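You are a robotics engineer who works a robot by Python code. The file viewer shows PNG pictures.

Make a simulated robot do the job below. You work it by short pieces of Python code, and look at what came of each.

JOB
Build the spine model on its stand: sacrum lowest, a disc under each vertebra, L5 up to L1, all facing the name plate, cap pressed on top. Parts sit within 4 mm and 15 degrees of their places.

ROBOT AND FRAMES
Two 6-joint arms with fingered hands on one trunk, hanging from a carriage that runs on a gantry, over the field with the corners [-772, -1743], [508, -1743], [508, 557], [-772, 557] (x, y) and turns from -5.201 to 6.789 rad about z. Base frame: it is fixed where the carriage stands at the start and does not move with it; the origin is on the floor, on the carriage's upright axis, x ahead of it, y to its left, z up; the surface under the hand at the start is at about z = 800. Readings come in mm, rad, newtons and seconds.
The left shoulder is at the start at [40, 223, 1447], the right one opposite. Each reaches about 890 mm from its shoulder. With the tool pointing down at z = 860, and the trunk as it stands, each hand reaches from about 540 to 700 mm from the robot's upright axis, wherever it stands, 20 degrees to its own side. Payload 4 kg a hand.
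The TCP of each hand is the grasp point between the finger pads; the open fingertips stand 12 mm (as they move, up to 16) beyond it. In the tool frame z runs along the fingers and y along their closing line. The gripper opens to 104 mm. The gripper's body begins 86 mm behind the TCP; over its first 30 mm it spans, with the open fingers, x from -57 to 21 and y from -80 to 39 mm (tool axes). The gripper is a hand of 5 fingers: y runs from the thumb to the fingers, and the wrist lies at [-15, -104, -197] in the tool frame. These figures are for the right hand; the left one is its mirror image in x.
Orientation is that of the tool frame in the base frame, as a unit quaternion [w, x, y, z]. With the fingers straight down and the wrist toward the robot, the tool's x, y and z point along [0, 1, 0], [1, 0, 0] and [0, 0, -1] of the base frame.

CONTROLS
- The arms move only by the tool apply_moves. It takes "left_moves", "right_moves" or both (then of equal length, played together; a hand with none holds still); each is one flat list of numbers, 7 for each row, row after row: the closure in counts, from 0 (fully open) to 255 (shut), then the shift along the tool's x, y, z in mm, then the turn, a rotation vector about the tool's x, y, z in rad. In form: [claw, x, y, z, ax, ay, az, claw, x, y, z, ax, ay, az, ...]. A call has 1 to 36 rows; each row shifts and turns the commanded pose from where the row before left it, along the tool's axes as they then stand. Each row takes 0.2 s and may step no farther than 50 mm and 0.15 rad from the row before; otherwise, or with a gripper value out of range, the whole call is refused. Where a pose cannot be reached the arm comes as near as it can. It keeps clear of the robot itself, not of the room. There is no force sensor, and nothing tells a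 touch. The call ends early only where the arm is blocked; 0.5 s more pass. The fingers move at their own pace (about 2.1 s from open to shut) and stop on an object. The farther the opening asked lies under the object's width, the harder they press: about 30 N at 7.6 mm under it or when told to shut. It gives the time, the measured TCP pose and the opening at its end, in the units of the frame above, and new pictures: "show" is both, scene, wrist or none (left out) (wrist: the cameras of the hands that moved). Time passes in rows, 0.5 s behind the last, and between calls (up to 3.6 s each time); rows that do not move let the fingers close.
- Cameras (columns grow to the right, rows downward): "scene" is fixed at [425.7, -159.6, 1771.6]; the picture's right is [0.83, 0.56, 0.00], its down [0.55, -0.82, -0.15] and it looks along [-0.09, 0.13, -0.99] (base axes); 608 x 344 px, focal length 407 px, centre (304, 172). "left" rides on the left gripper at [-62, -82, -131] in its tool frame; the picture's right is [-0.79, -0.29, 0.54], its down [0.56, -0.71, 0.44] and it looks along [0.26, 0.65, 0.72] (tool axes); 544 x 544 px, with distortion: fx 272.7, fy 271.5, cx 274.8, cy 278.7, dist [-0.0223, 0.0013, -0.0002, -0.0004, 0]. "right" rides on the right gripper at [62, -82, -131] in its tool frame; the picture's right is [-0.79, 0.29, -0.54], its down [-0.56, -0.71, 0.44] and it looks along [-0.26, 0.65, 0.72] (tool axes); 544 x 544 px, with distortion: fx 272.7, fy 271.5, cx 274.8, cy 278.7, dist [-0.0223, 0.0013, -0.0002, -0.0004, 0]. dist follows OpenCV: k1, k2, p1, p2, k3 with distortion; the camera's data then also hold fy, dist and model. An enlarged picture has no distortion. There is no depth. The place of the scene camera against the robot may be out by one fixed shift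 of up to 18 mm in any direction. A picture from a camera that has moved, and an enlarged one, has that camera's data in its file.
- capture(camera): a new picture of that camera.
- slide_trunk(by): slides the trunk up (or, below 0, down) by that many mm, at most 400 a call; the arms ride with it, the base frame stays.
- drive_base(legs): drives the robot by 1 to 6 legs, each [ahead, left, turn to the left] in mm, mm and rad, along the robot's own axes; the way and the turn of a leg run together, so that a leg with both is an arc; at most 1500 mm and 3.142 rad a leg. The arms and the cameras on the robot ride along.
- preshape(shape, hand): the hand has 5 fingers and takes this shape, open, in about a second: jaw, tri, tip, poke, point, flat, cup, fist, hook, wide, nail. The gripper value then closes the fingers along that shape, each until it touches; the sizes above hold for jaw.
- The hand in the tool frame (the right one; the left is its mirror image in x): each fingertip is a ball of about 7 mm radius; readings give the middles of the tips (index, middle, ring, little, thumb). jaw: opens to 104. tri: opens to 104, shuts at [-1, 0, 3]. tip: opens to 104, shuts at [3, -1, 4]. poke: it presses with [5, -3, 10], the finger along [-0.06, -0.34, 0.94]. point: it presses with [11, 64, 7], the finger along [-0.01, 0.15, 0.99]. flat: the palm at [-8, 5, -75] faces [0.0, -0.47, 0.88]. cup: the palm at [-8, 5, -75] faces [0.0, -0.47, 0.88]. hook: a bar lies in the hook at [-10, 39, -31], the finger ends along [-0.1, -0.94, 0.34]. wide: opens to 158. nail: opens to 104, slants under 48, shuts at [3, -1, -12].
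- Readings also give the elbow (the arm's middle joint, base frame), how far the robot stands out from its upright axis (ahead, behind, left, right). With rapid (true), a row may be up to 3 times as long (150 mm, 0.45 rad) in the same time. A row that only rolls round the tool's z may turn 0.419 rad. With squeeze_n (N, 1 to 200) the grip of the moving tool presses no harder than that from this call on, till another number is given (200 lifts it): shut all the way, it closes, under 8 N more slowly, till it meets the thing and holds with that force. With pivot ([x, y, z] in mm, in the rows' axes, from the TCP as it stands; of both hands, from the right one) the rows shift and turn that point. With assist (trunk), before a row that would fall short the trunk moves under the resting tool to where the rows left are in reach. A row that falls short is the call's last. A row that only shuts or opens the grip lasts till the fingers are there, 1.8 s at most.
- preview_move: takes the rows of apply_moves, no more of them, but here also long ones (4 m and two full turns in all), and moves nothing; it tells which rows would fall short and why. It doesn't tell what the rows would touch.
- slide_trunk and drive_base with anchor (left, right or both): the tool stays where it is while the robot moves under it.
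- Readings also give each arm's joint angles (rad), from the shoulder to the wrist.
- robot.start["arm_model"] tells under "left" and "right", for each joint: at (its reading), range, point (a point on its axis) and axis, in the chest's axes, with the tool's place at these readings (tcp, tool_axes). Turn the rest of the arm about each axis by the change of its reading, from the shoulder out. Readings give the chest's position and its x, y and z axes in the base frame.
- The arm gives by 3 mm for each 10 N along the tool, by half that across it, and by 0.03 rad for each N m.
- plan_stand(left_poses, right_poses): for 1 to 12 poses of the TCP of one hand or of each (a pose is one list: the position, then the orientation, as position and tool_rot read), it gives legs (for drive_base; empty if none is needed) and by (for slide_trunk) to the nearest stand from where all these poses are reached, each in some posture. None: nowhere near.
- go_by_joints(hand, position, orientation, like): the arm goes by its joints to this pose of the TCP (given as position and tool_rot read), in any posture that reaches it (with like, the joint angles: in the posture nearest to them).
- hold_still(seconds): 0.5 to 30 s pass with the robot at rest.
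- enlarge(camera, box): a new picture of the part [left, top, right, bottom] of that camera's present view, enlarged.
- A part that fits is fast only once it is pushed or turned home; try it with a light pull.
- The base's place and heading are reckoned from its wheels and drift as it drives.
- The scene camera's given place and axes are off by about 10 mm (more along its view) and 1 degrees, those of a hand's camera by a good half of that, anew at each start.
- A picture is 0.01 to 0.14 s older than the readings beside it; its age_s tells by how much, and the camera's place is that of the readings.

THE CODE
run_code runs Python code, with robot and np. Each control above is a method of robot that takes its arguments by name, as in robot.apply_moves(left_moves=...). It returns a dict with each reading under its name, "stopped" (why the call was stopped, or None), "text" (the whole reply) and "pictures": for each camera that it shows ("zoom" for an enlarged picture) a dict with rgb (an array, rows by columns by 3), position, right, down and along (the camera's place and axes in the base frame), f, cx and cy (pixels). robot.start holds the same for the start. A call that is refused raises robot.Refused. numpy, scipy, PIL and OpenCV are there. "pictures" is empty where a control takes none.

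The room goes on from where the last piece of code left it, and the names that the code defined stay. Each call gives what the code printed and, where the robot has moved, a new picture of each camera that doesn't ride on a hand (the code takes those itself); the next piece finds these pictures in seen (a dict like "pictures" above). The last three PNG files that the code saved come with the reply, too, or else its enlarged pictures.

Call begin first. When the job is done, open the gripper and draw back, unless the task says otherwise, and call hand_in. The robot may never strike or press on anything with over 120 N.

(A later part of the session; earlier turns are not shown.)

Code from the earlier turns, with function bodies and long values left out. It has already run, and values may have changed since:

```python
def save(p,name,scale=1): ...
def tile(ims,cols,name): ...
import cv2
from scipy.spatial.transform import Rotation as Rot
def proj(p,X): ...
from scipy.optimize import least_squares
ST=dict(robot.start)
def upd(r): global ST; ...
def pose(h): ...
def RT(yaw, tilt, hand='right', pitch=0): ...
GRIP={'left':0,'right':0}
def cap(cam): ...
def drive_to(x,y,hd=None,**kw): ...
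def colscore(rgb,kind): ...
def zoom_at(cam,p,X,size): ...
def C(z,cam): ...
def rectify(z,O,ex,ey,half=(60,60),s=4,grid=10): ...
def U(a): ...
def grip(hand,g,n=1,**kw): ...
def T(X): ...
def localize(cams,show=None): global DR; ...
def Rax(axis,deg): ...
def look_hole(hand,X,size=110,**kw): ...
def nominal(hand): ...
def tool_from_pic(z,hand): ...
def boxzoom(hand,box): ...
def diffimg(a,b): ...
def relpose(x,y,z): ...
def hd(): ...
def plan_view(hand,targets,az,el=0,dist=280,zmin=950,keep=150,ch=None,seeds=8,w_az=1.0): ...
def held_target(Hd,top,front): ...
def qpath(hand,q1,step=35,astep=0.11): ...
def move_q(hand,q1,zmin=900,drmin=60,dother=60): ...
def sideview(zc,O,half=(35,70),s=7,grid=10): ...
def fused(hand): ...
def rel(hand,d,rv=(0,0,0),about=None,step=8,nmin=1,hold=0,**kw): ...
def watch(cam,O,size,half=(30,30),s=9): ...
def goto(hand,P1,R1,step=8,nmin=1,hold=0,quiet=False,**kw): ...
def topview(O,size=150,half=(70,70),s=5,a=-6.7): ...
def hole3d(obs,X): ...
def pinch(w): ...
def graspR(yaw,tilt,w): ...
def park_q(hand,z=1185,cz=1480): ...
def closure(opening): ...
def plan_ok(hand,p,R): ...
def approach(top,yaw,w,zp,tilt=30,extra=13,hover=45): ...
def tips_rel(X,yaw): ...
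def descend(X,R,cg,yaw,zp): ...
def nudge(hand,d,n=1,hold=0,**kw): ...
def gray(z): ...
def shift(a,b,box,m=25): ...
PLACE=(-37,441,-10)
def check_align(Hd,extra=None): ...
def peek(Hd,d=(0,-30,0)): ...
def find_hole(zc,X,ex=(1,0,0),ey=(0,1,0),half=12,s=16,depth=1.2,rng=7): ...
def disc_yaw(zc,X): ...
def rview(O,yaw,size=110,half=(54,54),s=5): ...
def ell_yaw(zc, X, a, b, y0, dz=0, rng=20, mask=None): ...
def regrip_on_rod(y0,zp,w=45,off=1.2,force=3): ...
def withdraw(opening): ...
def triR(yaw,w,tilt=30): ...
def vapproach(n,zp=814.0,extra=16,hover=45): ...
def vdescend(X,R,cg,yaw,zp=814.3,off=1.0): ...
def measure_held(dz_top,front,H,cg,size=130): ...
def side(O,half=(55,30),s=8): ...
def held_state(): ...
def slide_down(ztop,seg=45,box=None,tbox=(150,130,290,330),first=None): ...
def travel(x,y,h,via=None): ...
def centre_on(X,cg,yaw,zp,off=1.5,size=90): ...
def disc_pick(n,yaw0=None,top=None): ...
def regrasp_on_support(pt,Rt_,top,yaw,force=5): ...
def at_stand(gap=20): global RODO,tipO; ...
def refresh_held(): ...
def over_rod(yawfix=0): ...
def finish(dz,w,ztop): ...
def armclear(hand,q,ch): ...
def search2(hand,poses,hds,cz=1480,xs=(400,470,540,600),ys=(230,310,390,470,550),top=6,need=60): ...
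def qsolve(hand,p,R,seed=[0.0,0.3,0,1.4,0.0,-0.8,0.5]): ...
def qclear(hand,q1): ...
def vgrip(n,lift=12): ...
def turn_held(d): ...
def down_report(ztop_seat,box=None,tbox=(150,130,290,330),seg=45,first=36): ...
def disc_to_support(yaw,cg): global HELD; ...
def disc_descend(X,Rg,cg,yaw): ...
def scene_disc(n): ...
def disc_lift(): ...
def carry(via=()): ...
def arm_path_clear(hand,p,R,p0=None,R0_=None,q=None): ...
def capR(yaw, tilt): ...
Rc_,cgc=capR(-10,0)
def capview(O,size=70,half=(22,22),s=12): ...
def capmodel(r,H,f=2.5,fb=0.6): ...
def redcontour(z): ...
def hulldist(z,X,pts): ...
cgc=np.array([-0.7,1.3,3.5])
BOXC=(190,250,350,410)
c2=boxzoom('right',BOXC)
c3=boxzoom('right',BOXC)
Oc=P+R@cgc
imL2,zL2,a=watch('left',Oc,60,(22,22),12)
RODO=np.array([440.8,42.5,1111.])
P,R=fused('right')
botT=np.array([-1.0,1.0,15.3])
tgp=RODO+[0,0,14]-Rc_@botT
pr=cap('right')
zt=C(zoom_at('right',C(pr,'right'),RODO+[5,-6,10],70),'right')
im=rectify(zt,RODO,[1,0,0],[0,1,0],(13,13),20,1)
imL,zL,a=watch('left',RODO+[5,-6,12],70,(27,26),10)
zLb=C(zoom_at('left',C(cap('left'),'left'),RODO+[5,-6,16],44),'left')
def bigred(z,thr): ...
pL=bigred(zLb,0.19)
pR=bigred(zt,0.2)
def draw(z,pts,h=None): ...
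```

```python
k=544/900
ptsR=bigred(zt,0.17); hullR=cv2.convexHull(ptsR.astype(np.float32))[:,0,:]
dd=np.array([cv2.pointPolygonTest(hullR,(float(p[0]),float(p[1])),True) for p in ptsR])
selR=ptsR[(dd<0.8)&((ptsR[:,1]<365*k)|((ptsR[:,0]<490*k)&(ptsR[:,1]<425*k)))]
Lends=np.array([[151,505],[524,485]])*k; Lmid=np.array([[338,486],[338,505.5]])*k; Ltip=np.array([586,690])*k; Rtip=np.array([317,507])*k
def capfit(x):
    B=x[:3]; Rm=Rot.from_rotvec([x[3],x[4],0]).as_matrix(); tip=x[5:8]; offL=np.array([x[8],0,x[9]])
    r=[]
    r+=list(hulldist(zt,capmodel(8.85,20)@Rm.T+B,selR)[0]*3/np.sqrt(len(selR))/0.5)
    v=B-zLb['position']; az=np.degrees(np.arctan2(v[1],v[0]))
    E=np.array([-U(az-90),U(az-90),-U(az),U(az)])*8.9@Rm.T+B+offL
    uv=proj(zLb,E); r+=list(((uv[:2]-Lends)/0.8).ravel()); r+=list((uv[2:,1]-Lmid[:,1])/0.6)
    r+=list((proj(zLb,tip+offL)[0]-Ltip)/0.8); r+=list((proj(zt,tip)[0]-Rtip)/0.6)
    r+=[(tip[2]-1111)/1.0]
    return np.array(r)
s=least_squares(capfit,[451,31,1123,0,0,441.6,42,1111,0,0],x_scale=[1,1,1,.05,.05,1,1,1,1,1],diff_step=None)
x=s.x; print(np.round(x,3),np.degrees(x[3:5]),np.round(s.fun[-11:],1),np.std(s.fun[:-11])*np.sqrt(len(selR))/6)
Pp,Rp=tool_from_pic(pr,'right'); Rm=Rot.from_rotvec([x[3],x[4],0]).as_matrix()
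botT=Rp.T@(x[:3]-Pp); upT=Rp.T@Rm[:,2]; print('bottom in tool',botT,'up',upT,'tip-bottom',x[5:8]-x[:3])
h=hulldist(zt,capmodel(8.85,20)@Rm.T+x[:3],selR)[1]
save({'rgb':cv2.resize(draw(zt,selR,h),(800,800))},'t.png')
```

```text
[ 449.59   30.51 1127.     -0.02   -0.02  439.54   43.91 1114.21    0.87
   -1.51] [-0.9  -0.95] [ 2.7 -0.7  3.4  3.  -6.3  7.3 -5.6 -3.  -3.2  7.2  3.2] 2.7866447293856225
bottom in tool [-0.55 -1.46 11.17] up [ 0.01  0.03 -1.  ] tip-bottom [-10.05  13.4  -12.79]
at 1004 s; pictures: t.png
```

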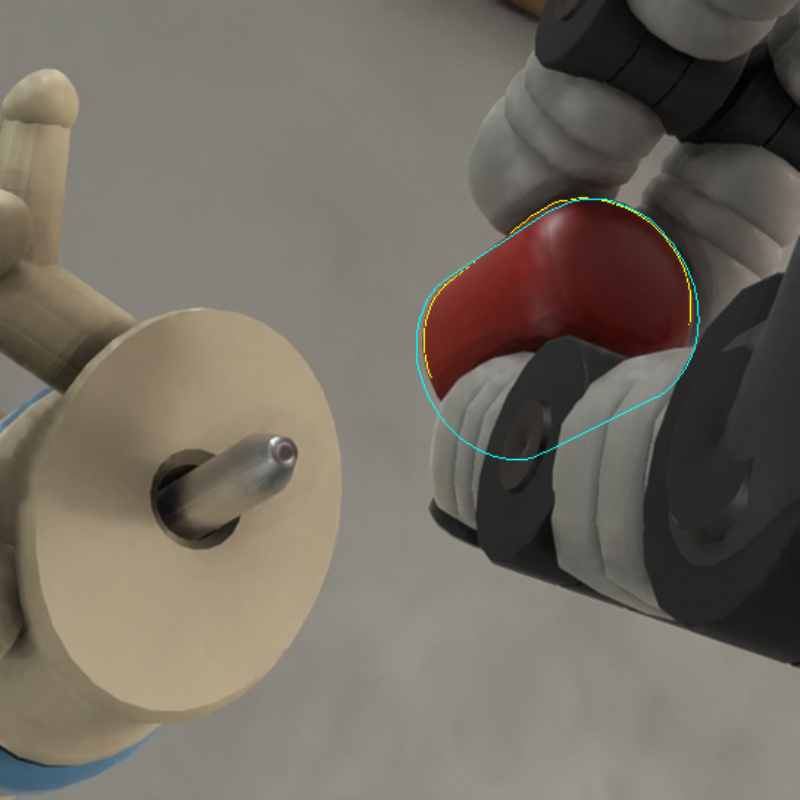

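```python
def solve(f,x0,st,it=30):
    x=np.array(x0,float); st=np.array(st,float)
    def J(x): return np.array([(f(x+np.eye(len(x))[i]*st[i])-f(x-np.eye(len(x))[i]*st[i]))/(2*st[i]) for i in range(len(x))]).T
    return least_squares(f,x,jac=J,x_scale=st*20)
s=solve(capfit,[451,31,1123,0,0,441.6,42,1111,0,0],[.05,.05,.05,.002,.002,.05,.05,.05,.05,.05])
x=s.x; print(np.round(x,3),np.degrees(x[3:5]),np.round(s.fun[-11:],1),np.std(s.fun[:-11])*np.sqrt(len(selR))/6)
Rm=Rot.from_rotvec([x[3],x[4],0]).as_matrix()
botT=Rp.T@(x[:3]-Pp); upT=Rp.T@Rm[:,2]; print('bottom in tool',botT,'up',upT,'tip-bottom',x[5:8]-x[:3])
h=hulldist(zt,capmodel(8.85,20)@Rm.T+x[:3],selR)[1]
save({'rgb':cv2.resize(draw(zt,selR,h),(800,800))},'t.png')
```

```text
[ 453.3    26.75 1121.42   -0.06   -0.    442.79   41.23 1108.16   -2.9
    4.59] [-3.55 -0.22] [ 1.8 -0.4 -0.8  1.4  0.2 -0.5 -0.9 -0.7 -0.5  1.1 -2.8] 0.7332221461929068
bottom in tool [-3.58  2.58 16.96] up [ 0.06  0.03 -1.  ] tip-bottom [-10.51  14.48 -13.26]
at 1004 s; pictures: t.png
```

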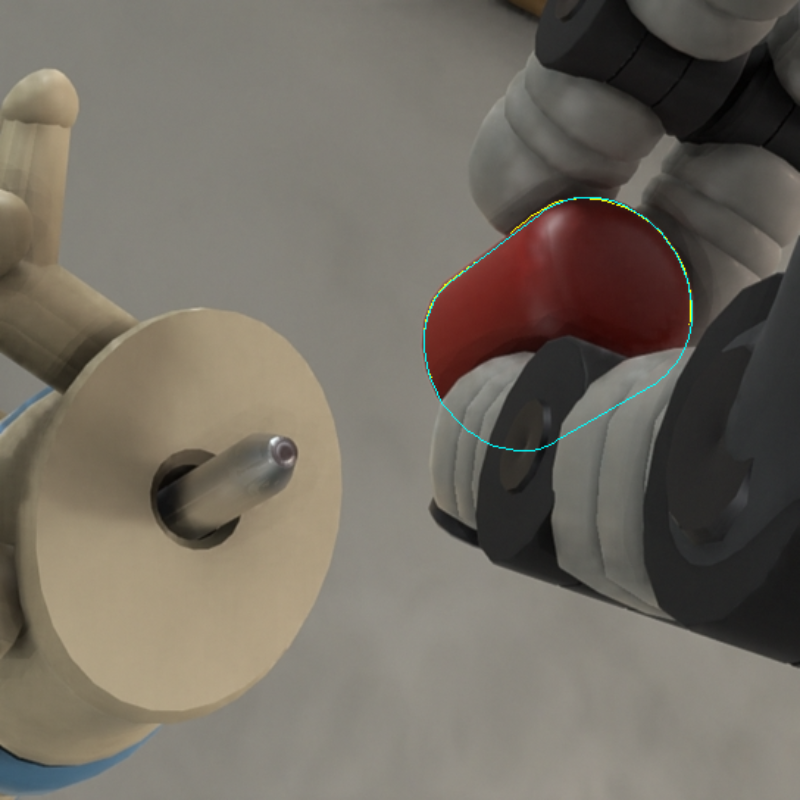

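```python
botT=np.array([-2.4,1.3,14.5])
P,R=fused('right'); Bw=P+R@botT
Rn=Rot.from_rotvec([np.radians(3.5),np.radians(0.2),0]).as_matrix()@R
goto('right',Bw+[-10.4,14.3,-2]-Rn@botT,Rn,step=6,nmin=3,hold=1)
nudge('right',[0,0,-5],2,hold=2)
def caplook(fn='t.png'):
    global pr,zt,zLb
    pr=cap('right'); zt=C(zoom_at('right',C(pr,'right'),RODO+[0,0,6],60),'right')
    zLb=C(zoom_at('left',C(cap('left'),'left'),RODO+[0,0,6],50),'left'); imL,a=sideview(zLb,RODO+[0,0,6],(22,22),20,5)
    tile([imL,cv2.resize(np.asarray(zt['rgb']).astype(np.uint8),(880,880))],2,fn); print(fused('right')[0],ST['right_opening'])
caplook()
```

```text
right [ 438.25   44.62 1138.37] err [-0.85  0.39  1.81] rot [-0.02 -0.27  0.09] open 8.0
[ 438.58   45.17 1134.09] 7.9
at 1007 s; pictures: scene, t.png
```

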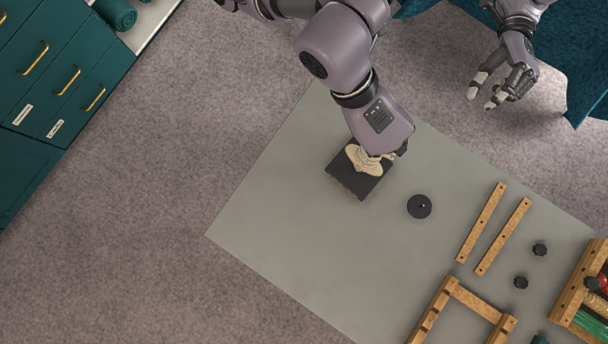

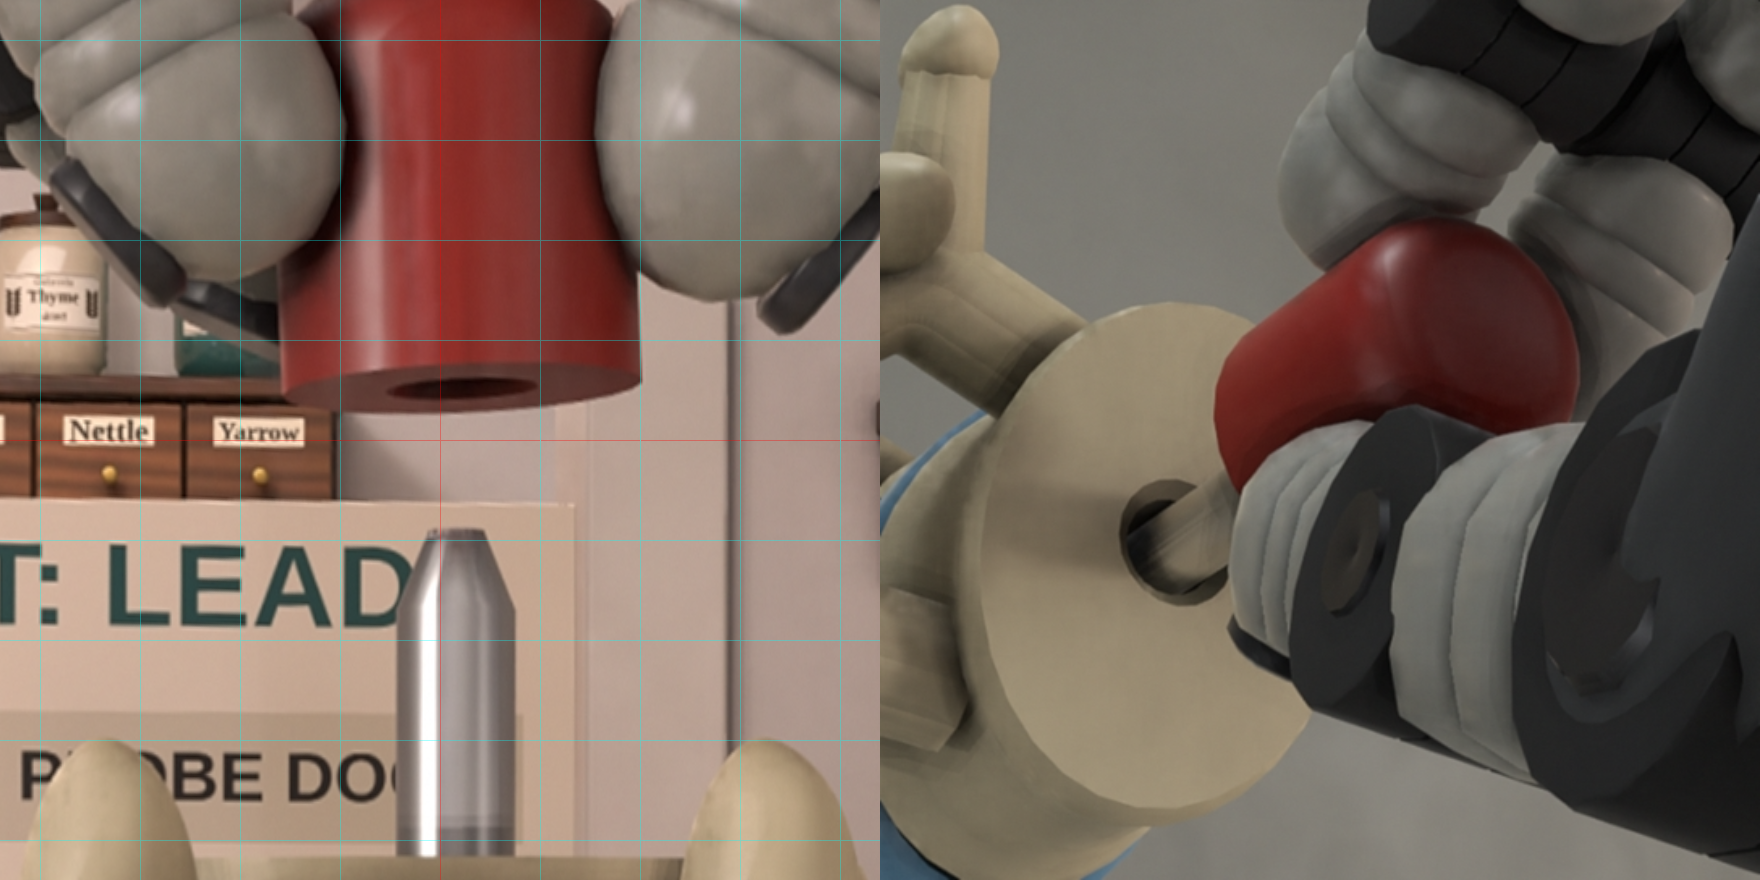

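```python
P,R=pose('right')
rv=R.T@np.array([0,np.radians(-2.0),0]); d=R.T@np.array([0.3,0,-3.0])
upd(robot.apply_moves(right_moves=[255.,*map(float,d/2),*map(float,rv/2)]*2+[255.,0,0,0,0,0,0]*2,pivot=[float(v) for v in botT]))
def caplook2(fn='t.png'):
    pr=cap('right'); zt=C(zoom_at('right',C(pr,'right'),RODO+[0,0,6],70),'right')
    zLb=C(zoom_at('left',C(cap('left'),'left'),RODO+[0,0,0],60),'left'); imL,a=sideview(zLb,RODO+[0,0,0],(22,26),16,5)
    imR,a2=sideview(zt,RODO+[0,0,5],(22,52),8,5); imR=cv2.resize(imR,(704,832))
    tile([imL,imR],2,fn); print(fused('right')[0],ST['right_opening'],a,a2)
caplook2()
```

```text
[ 438.94   44.59 1130.77] 7.9 -185.0295895030937 -130.44397105967857
at 1007 s; pictures: scene, t.png
```

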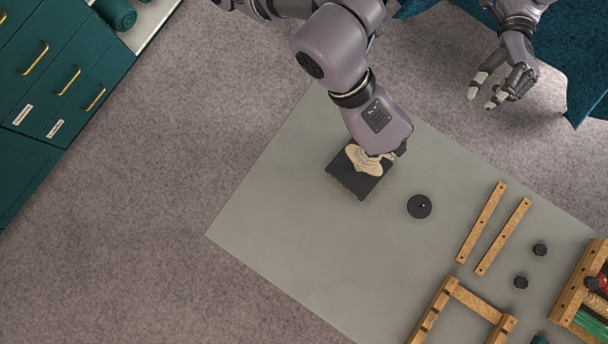

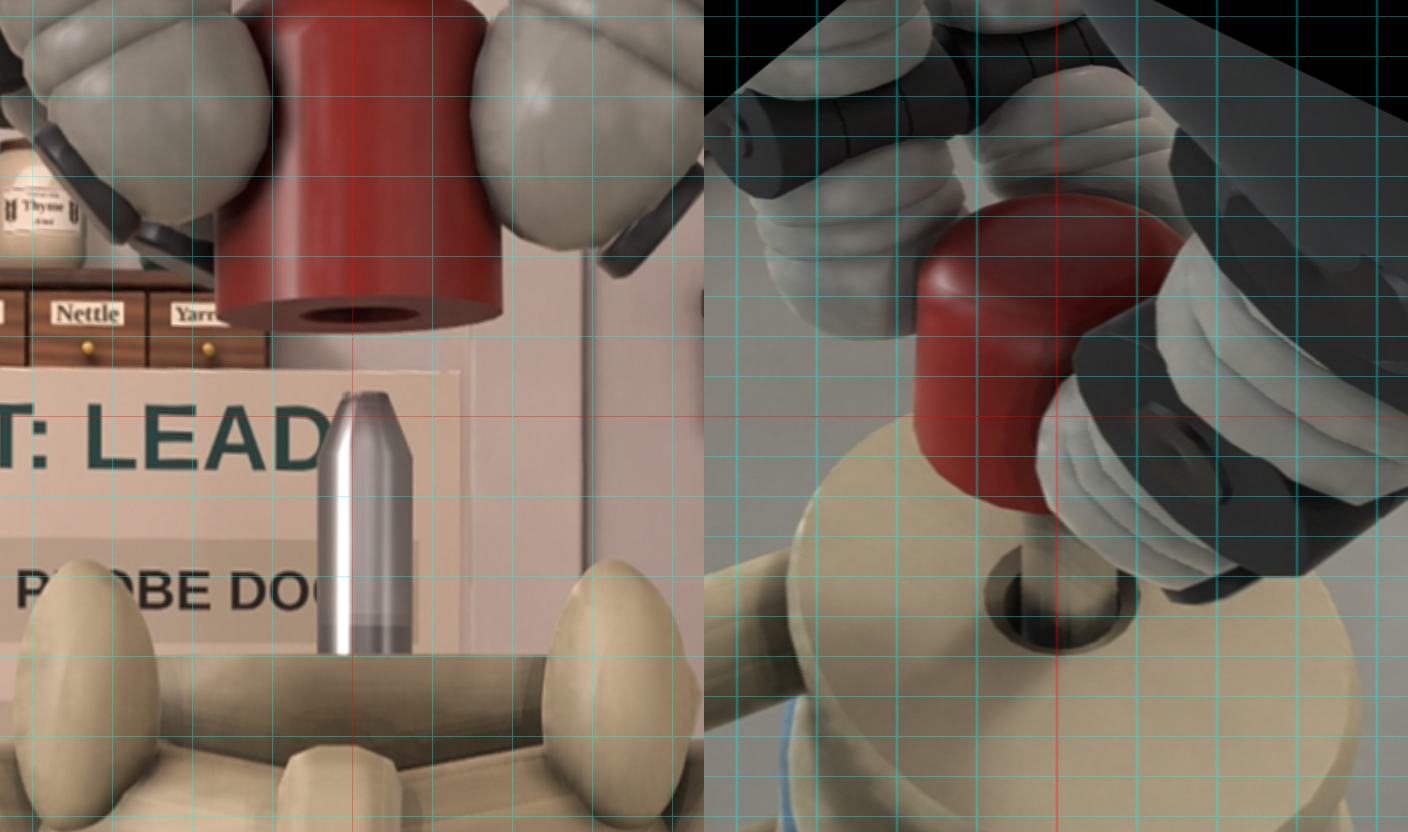

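```python
nudge('right',[-0.4,-0.6,-2],2,hold=1); refc=boxzoom('right',BOXC)
nudge('right',[0,0,-10],5,hold=2)
caplook2(); cur=boxzoom('right',BOXC); save({'rgb':diffimg(refc,cur)},'g.png')
```

```text
[ 438.61   43.31 1117.48] 7.9 -185.02959823292997 -129.92263582829705
at 1010 s; pictures: scene, t.png, g.png
```

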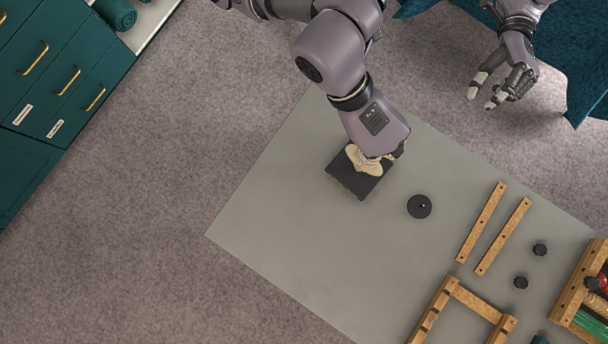

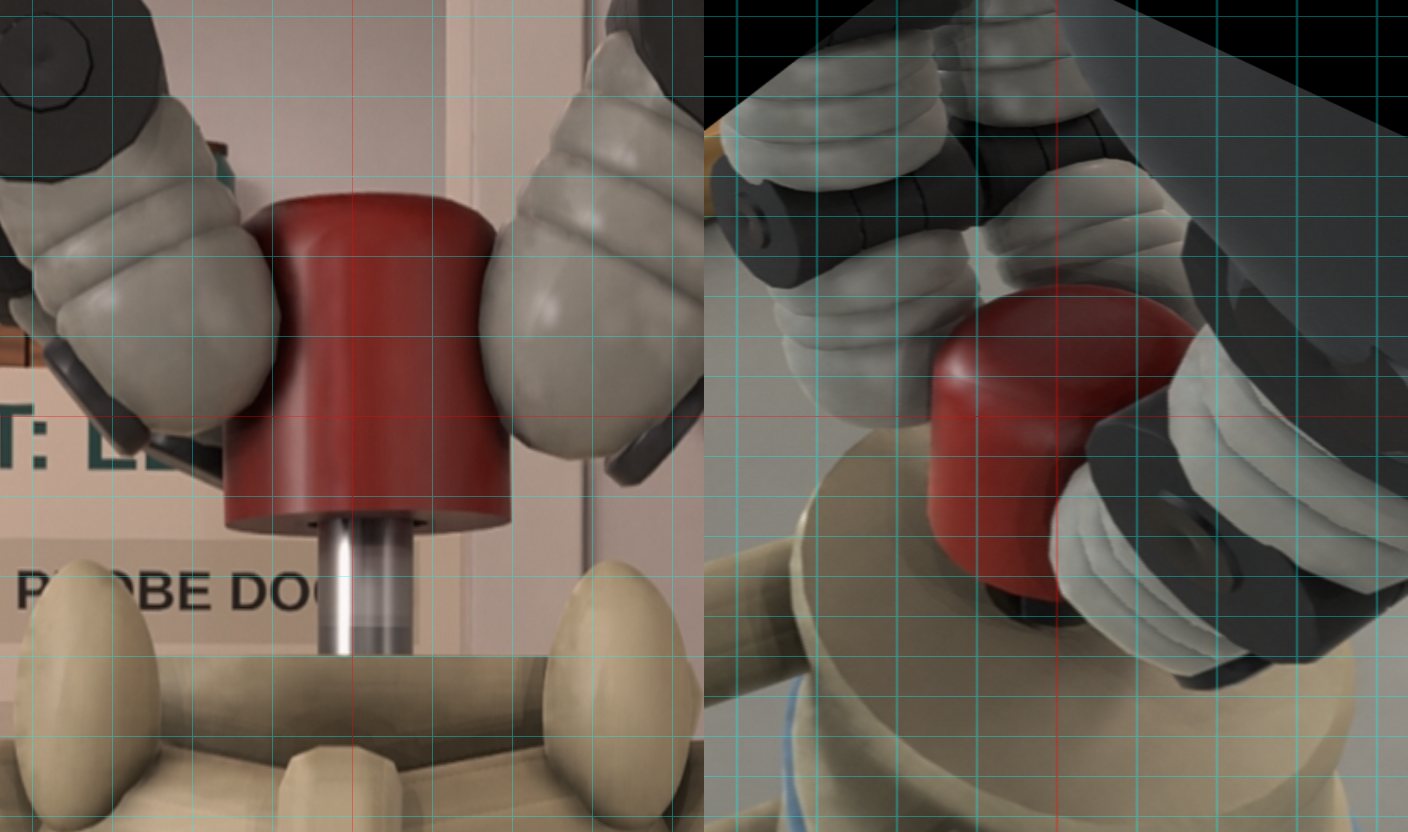

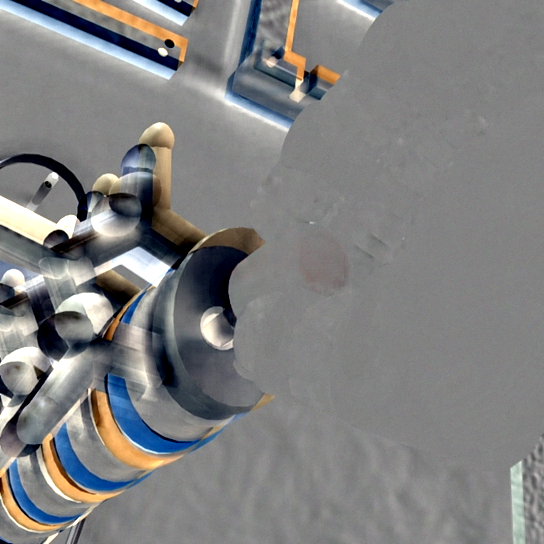

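```python
nudge('right',[0,0,-6],4,hold=2)
caplook2(); cur=boxzoom('right',BOXC); save({'rgb':diffimg(refc,cur)},'g.png')
```

```text
[ 437.69   43.87 1111.95] 8.8 -185.06303841265714 -129.8384873785
at 1011 s; pictures: scene, t.png, g.png
```

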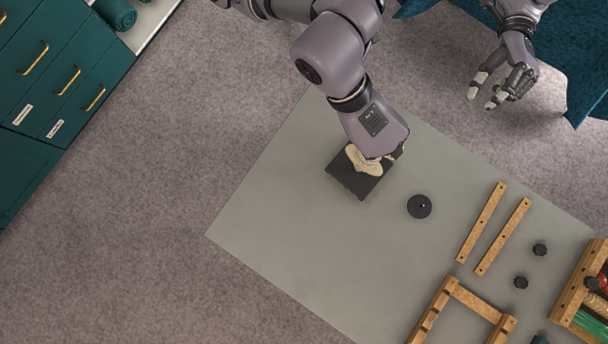

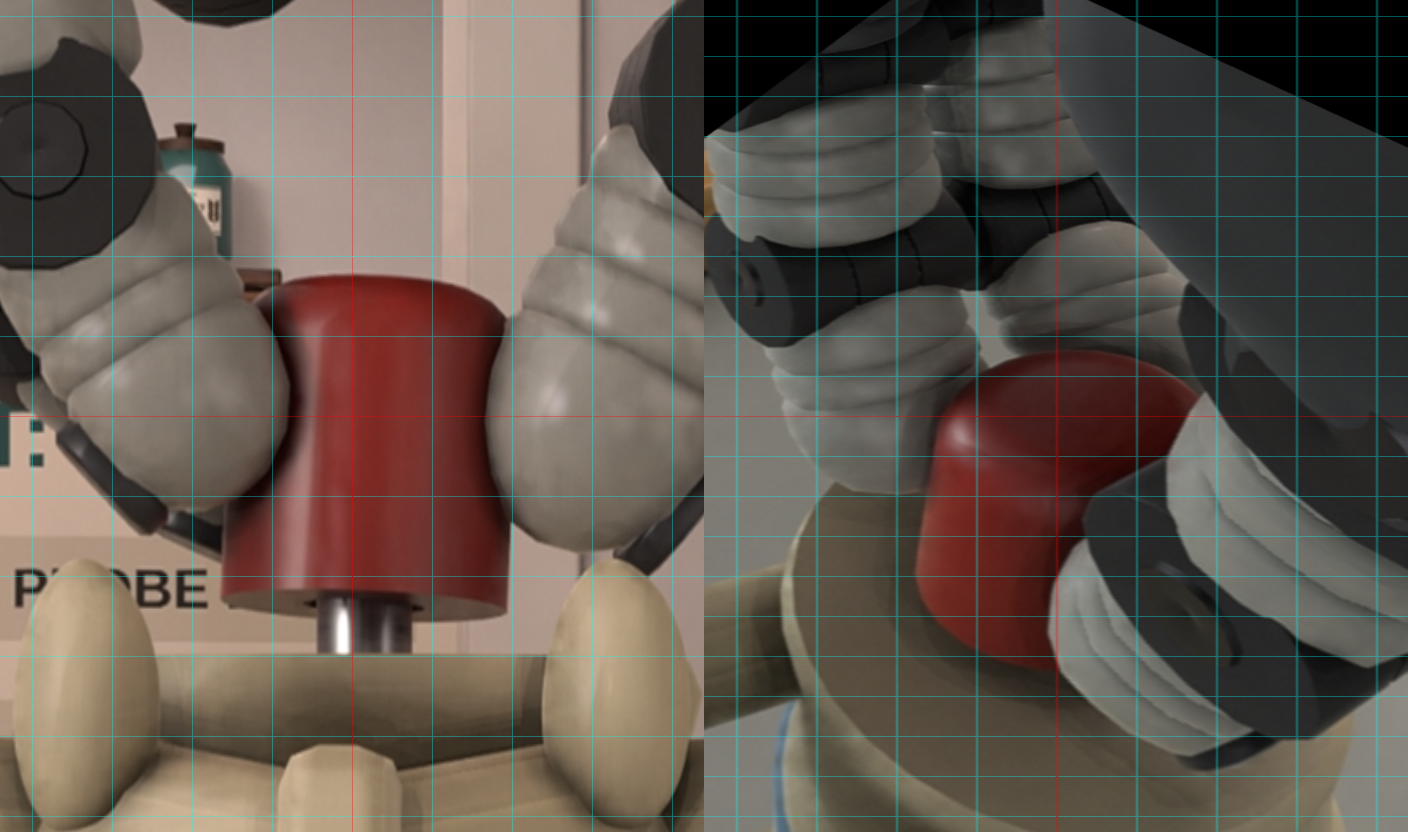

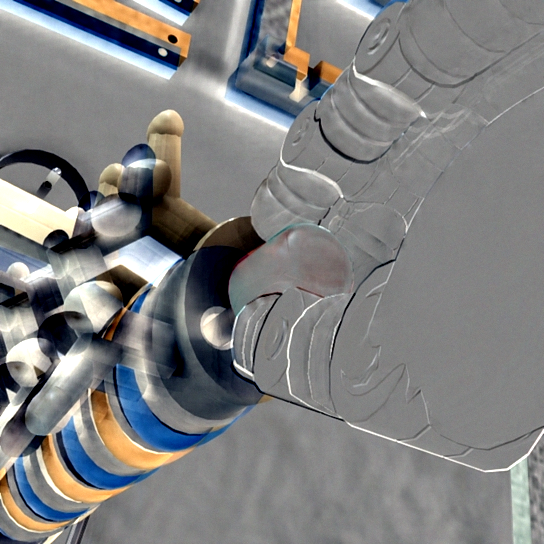

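```python
nudge('right',[0.7,0.4,0.6],2,hold=1)
grip('right',closure(22),2); grip('right',closure(36),2)
nudge('right',[0,0,50],6,hold=1)
caplook2()
```

```text
[ 438.53   44.85 1163.61] 34.9 -185.01062110549844 -130.74253540452406
at 1016 s; pictures: scene, t.png
```

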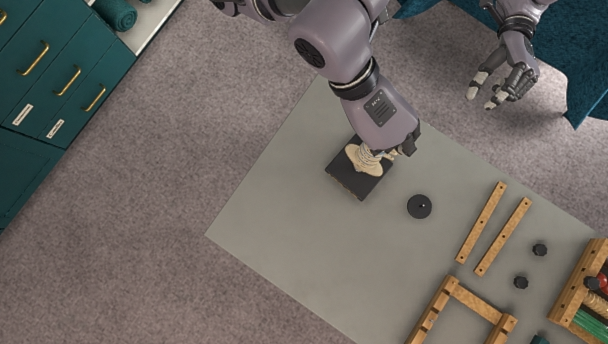

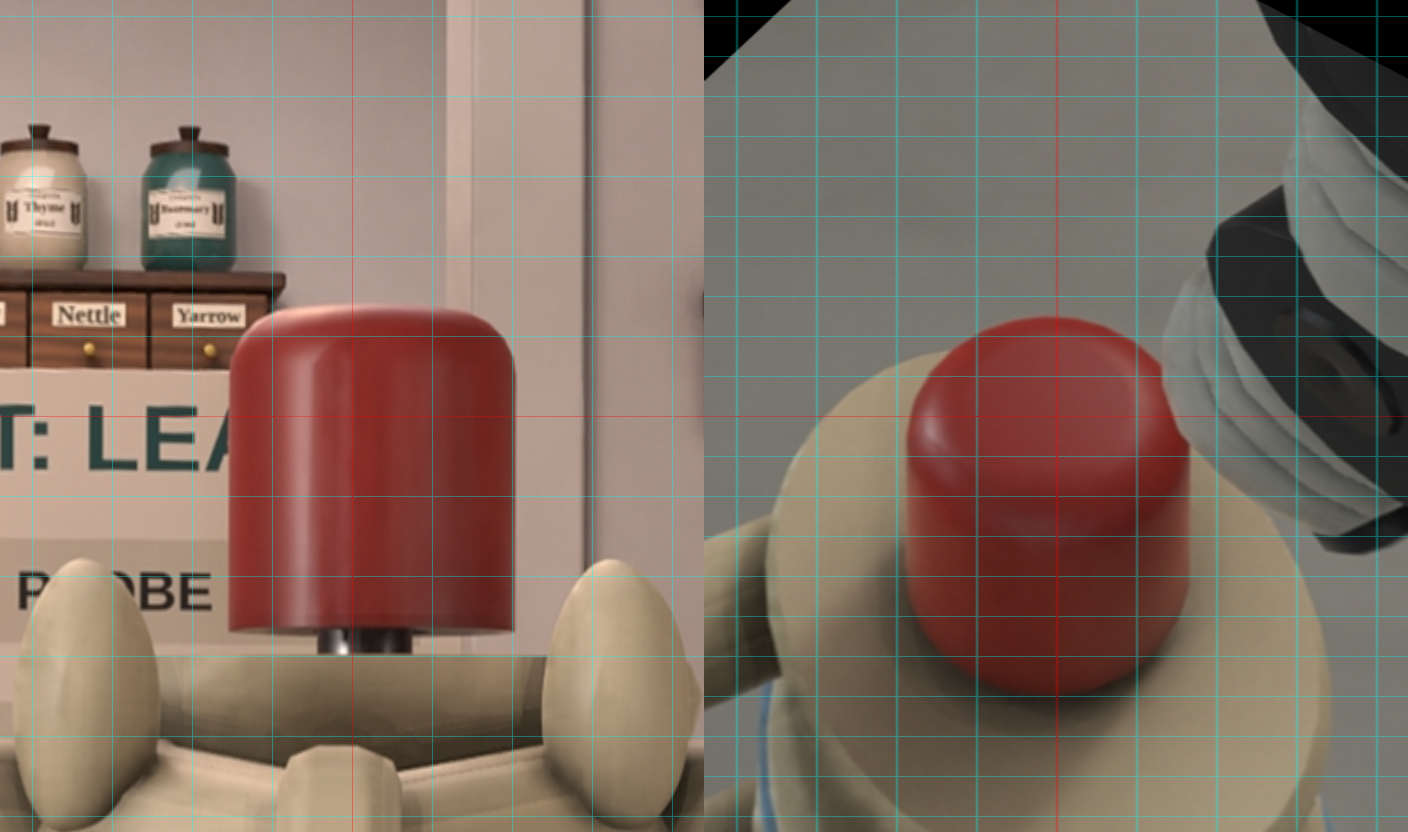

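```python
nudge('right',[0,0,22],2)
upd(robot.preshape(shape='poke',hand='right')); GRIP['right']=0
grip('right',0,1,squeeze_n=200)
print(ST['right_fingertips'],ST['right_opening'])
ft=np.array(ST['right_fingertips'][0])
Rpk=RT(-10,0,pitch=-10); print(Rpk@np.array([-0.06,-0.34,0.94]))
print(RT(-10,0,pitch=10)@np.array([-0.06,-0.34,0.94]))
```

```text
[[4.7, -0.1, 2.6], [-9.8, -4.1, -47.3], [-26.8, -7.1, -54.9], [-42.2, -9.8, -61.8], [6.2, -2.4, -41.4]] 0.0
[-0.18 -0.03 -0.98]
[-0.5   0.03 -0.87]
at 1019 s; pictures: scene
```

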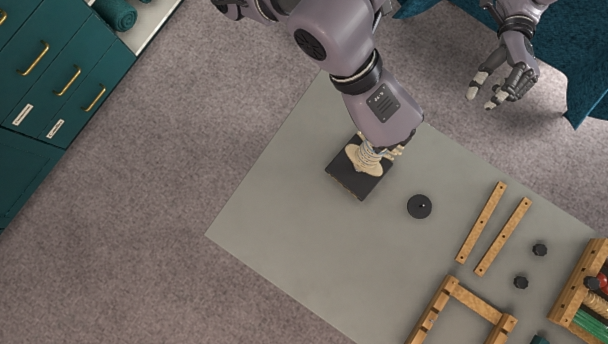

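```python
ft=np.array([4.7,-0.1,2.6])
CAPT=np.array([440.6,42.6,1116.4])
goto('right',CAPT+[0,0,7+30]-Rpk@ft,Rpk,step=12,nmin=3,quiet=True)
goto('right',CAPT+[0,0,7+6]-Rpk@ft,Rpk,step=8,hold=2)
def pokelook(fn='t.png'):
    pr=cap('right'); zt=C(zoom_at('right',C(pr,'right'),RODO+[0,0,10],80),'right')
    zLb=C(zoom_at('left',C(cap('left'),'left'),RODO+[0,0,4],70),'left'); imL,a=sideview(zLb,RODO+[0,0,4],(22,26),16,5)
    imR,a2=sideview(zt,RODO+[0,0,10],(22,39),16,5); imR=cv2.resize(imR,(704,832),interpolation=cv2.INTER_AREA)
    tile([imL,imR],2,fn); print(fused('right')[0],pose('right')[0],ST['right_fingertips'][0],round(a),round(a2),ST['stopped'])
pokelook()
```

```text
right [ 439.48   37.92 1129.86] err [ 0.05 -0.11 -2.12] rot [-0.24 -0.31  0.15] open 0.0
[ 439.48   37.92 1129.86] [ 439.7   37.6 1130. ] [5.0, -1.1, 2.1] -185 -128 None
at 1021 s; pictures: scene, t.png
```

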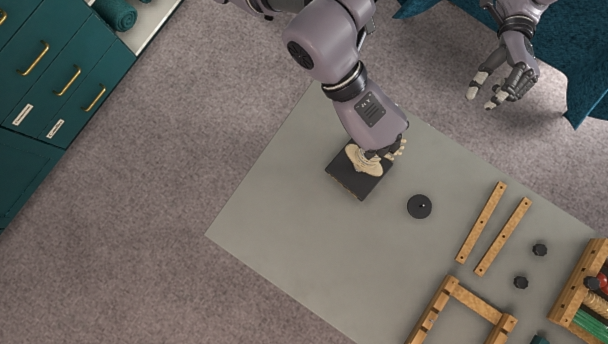

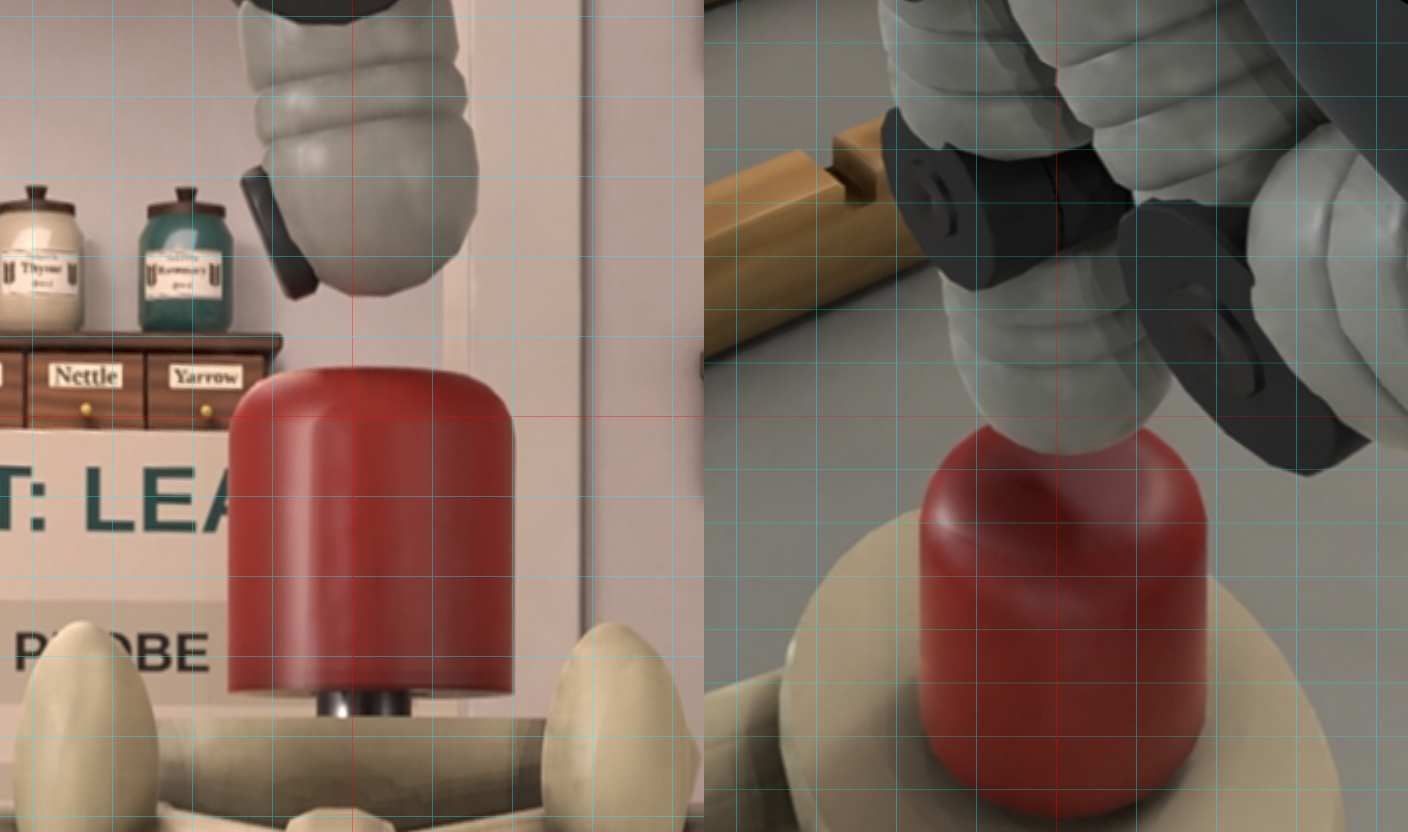

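```python
upd(robot.apply_moves(right_moves=[0.,0,0,0,-0.06,0,0]*2+[0.,0,0,0,0,0,0]*2,pivot=[4.7,-0.1,2.6]))
pokelook('t0.png'); Pz0=fused('right')[0].copy()
nudge('right',[0,0,-7.5],6,hold=3)
pokelook()
```

```text
[ 438.89   38.9  1131.28] [ 438.4   38.4 1131.2] [5.0, -1.1, 2.1] -185 -126 None
[ 437.69   38.27 1125.46] [ 436.7   38.  1125.7] [4.4, 0.7, 2.9] -185 -125 None
at 1025 s; pictures: scene, t0.png, t.png
```

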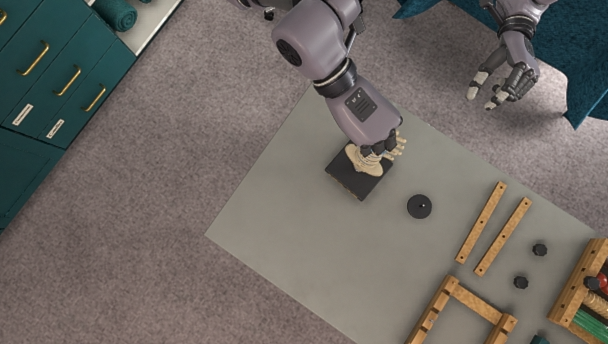

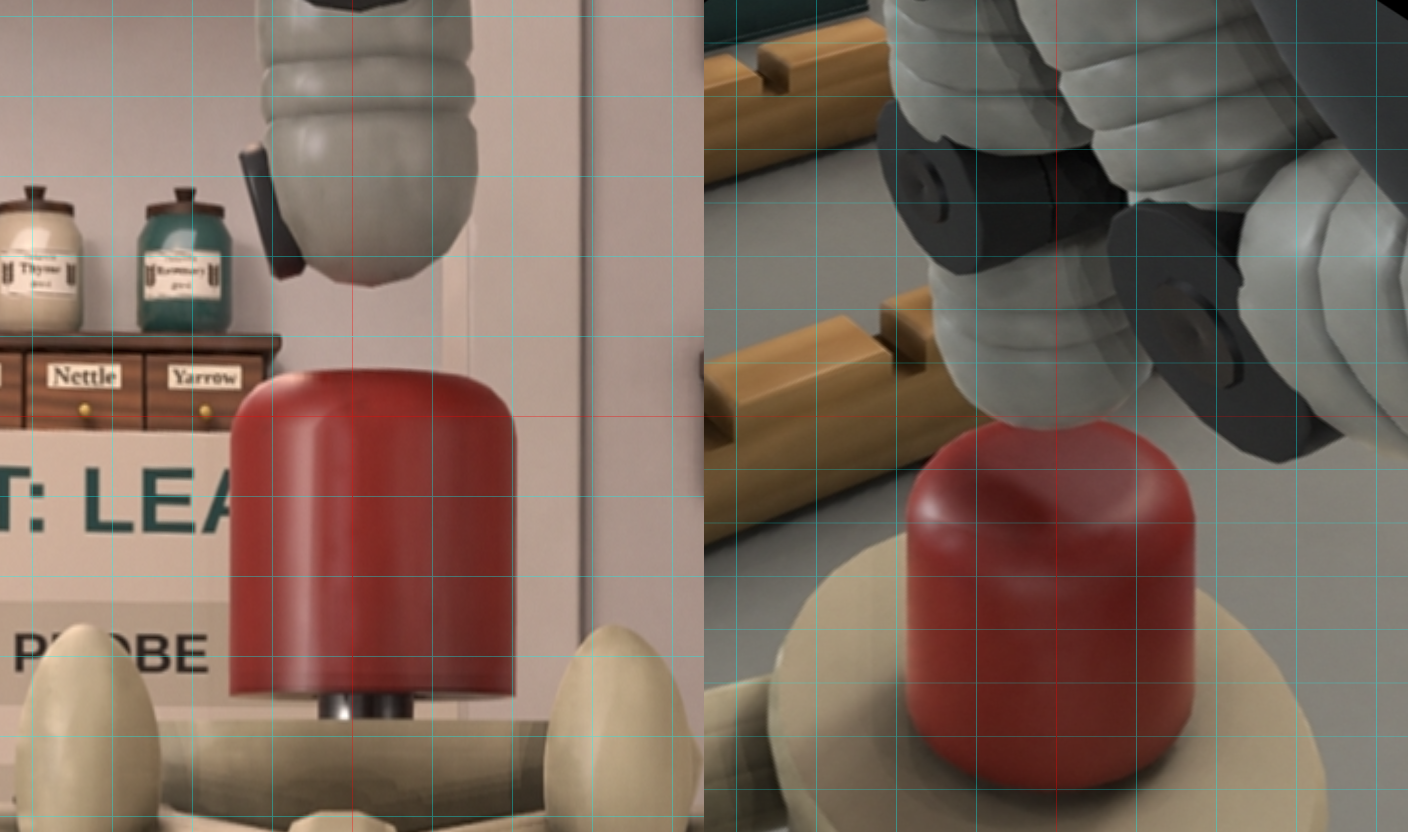

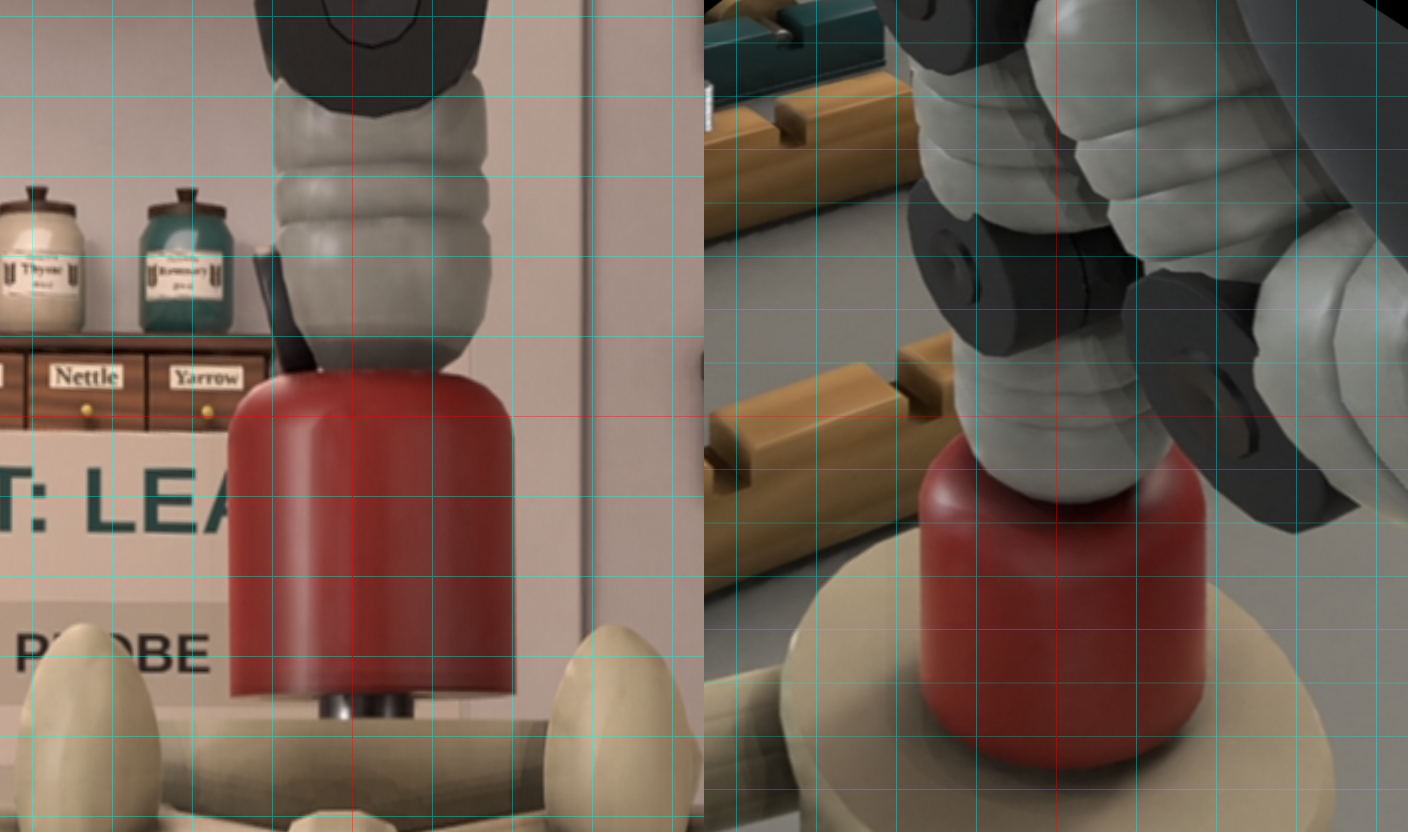

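```python
nudge('right',[0.4,0,-4.5],4,hold=3)
pokelook()
```

```text
[ 439.46   38.53 1124.42] [ 438.2   39.6 1125.4] [5.4, -0.7, 3.7] -185 -125 None
at 1027 s; pictures: scene, t.png
```

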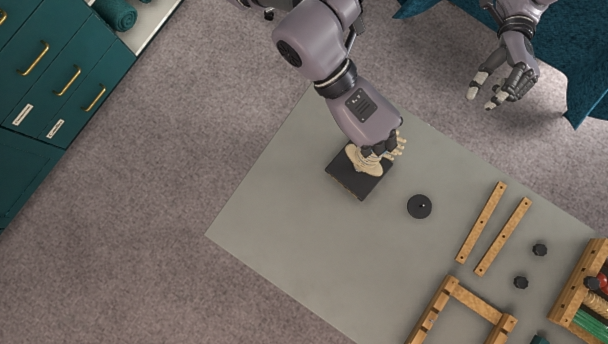

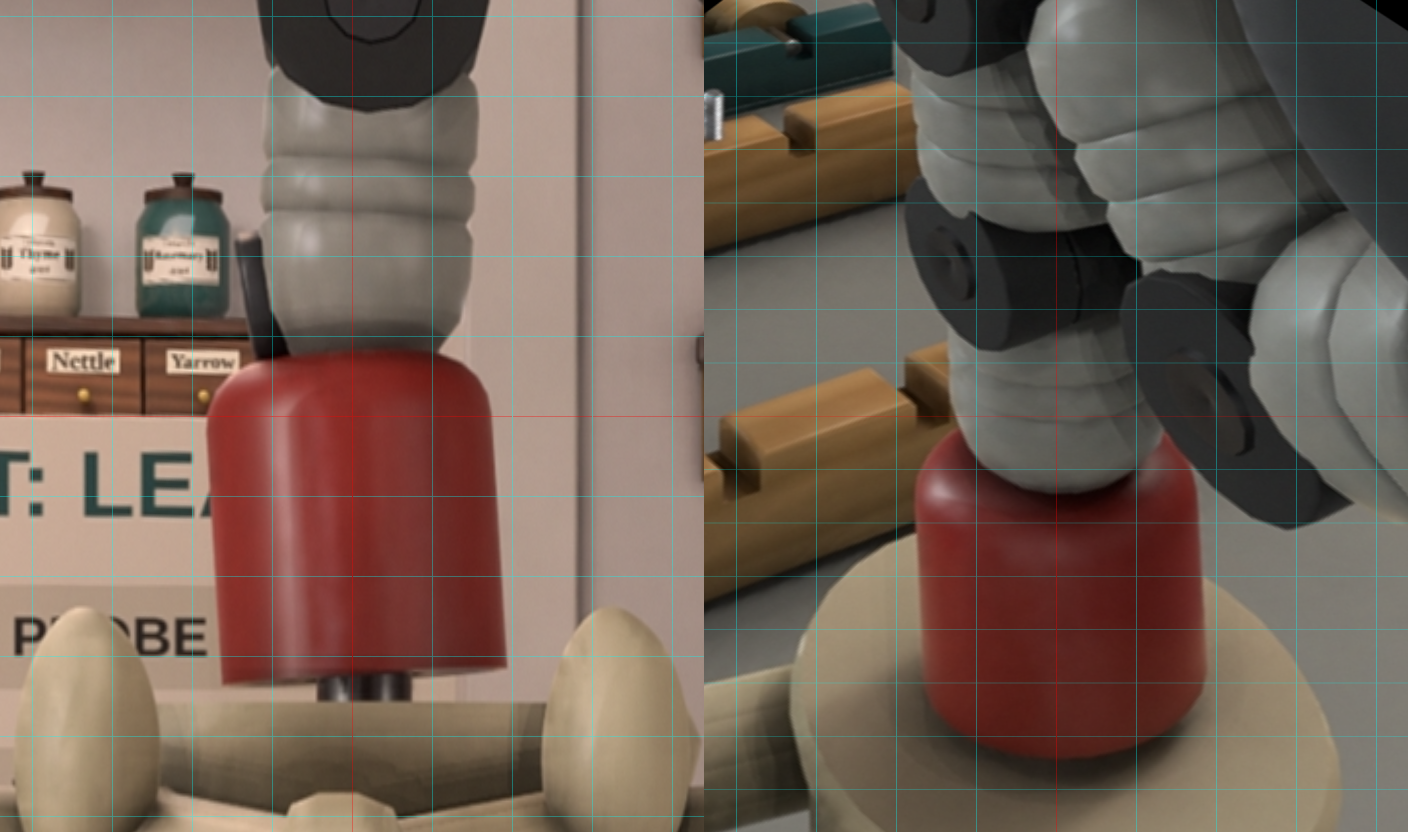

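```python
nudge('right',[-1.3,0,0],2,hold=3)
pokelook()
```

```text
[ 438.31   38.56 1124.21] [ 437.6   38.3 1124.3] [5.4, 1.2, 3.4] -185 -125 None
at 1028 s; pictures: scene, t.png
```

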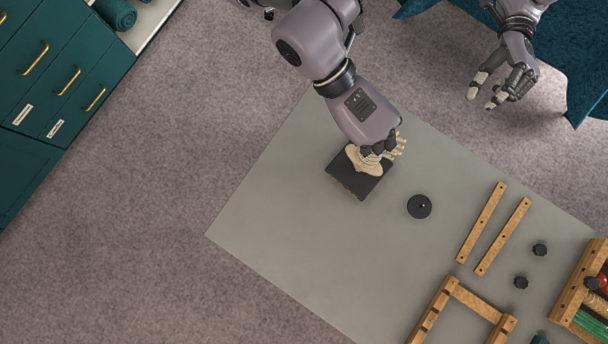

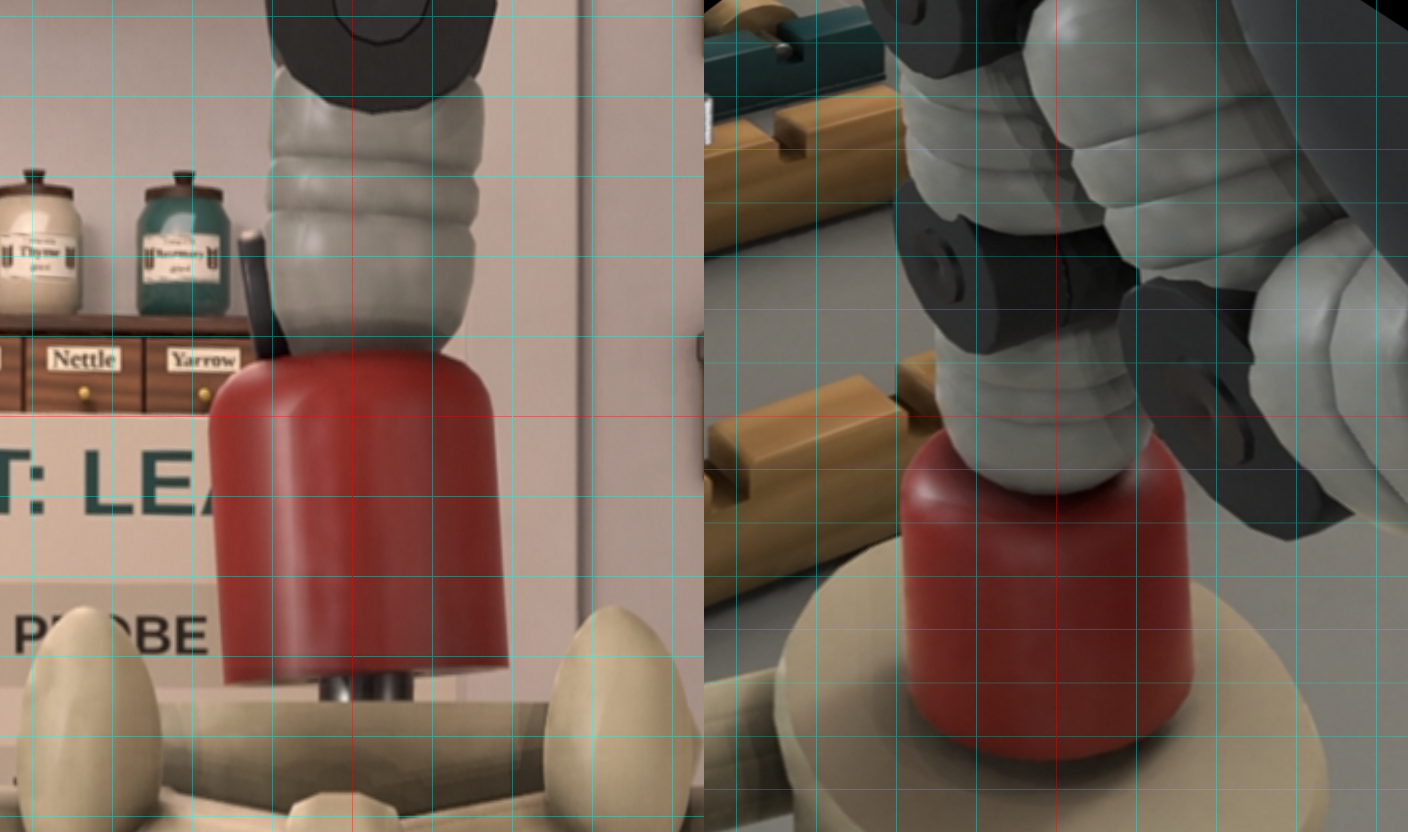

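```python
nudge('right',[-1.0,-0.2,-4.0],4,hold=4)
pokelook()
```

```text
[ 437.73   38.68 1123.78] [ 436.8   38.5 1124.5] [5.8, 2.0, 4.6] -185 -125 None
at 1030 s; pictures: scene, t.png
```

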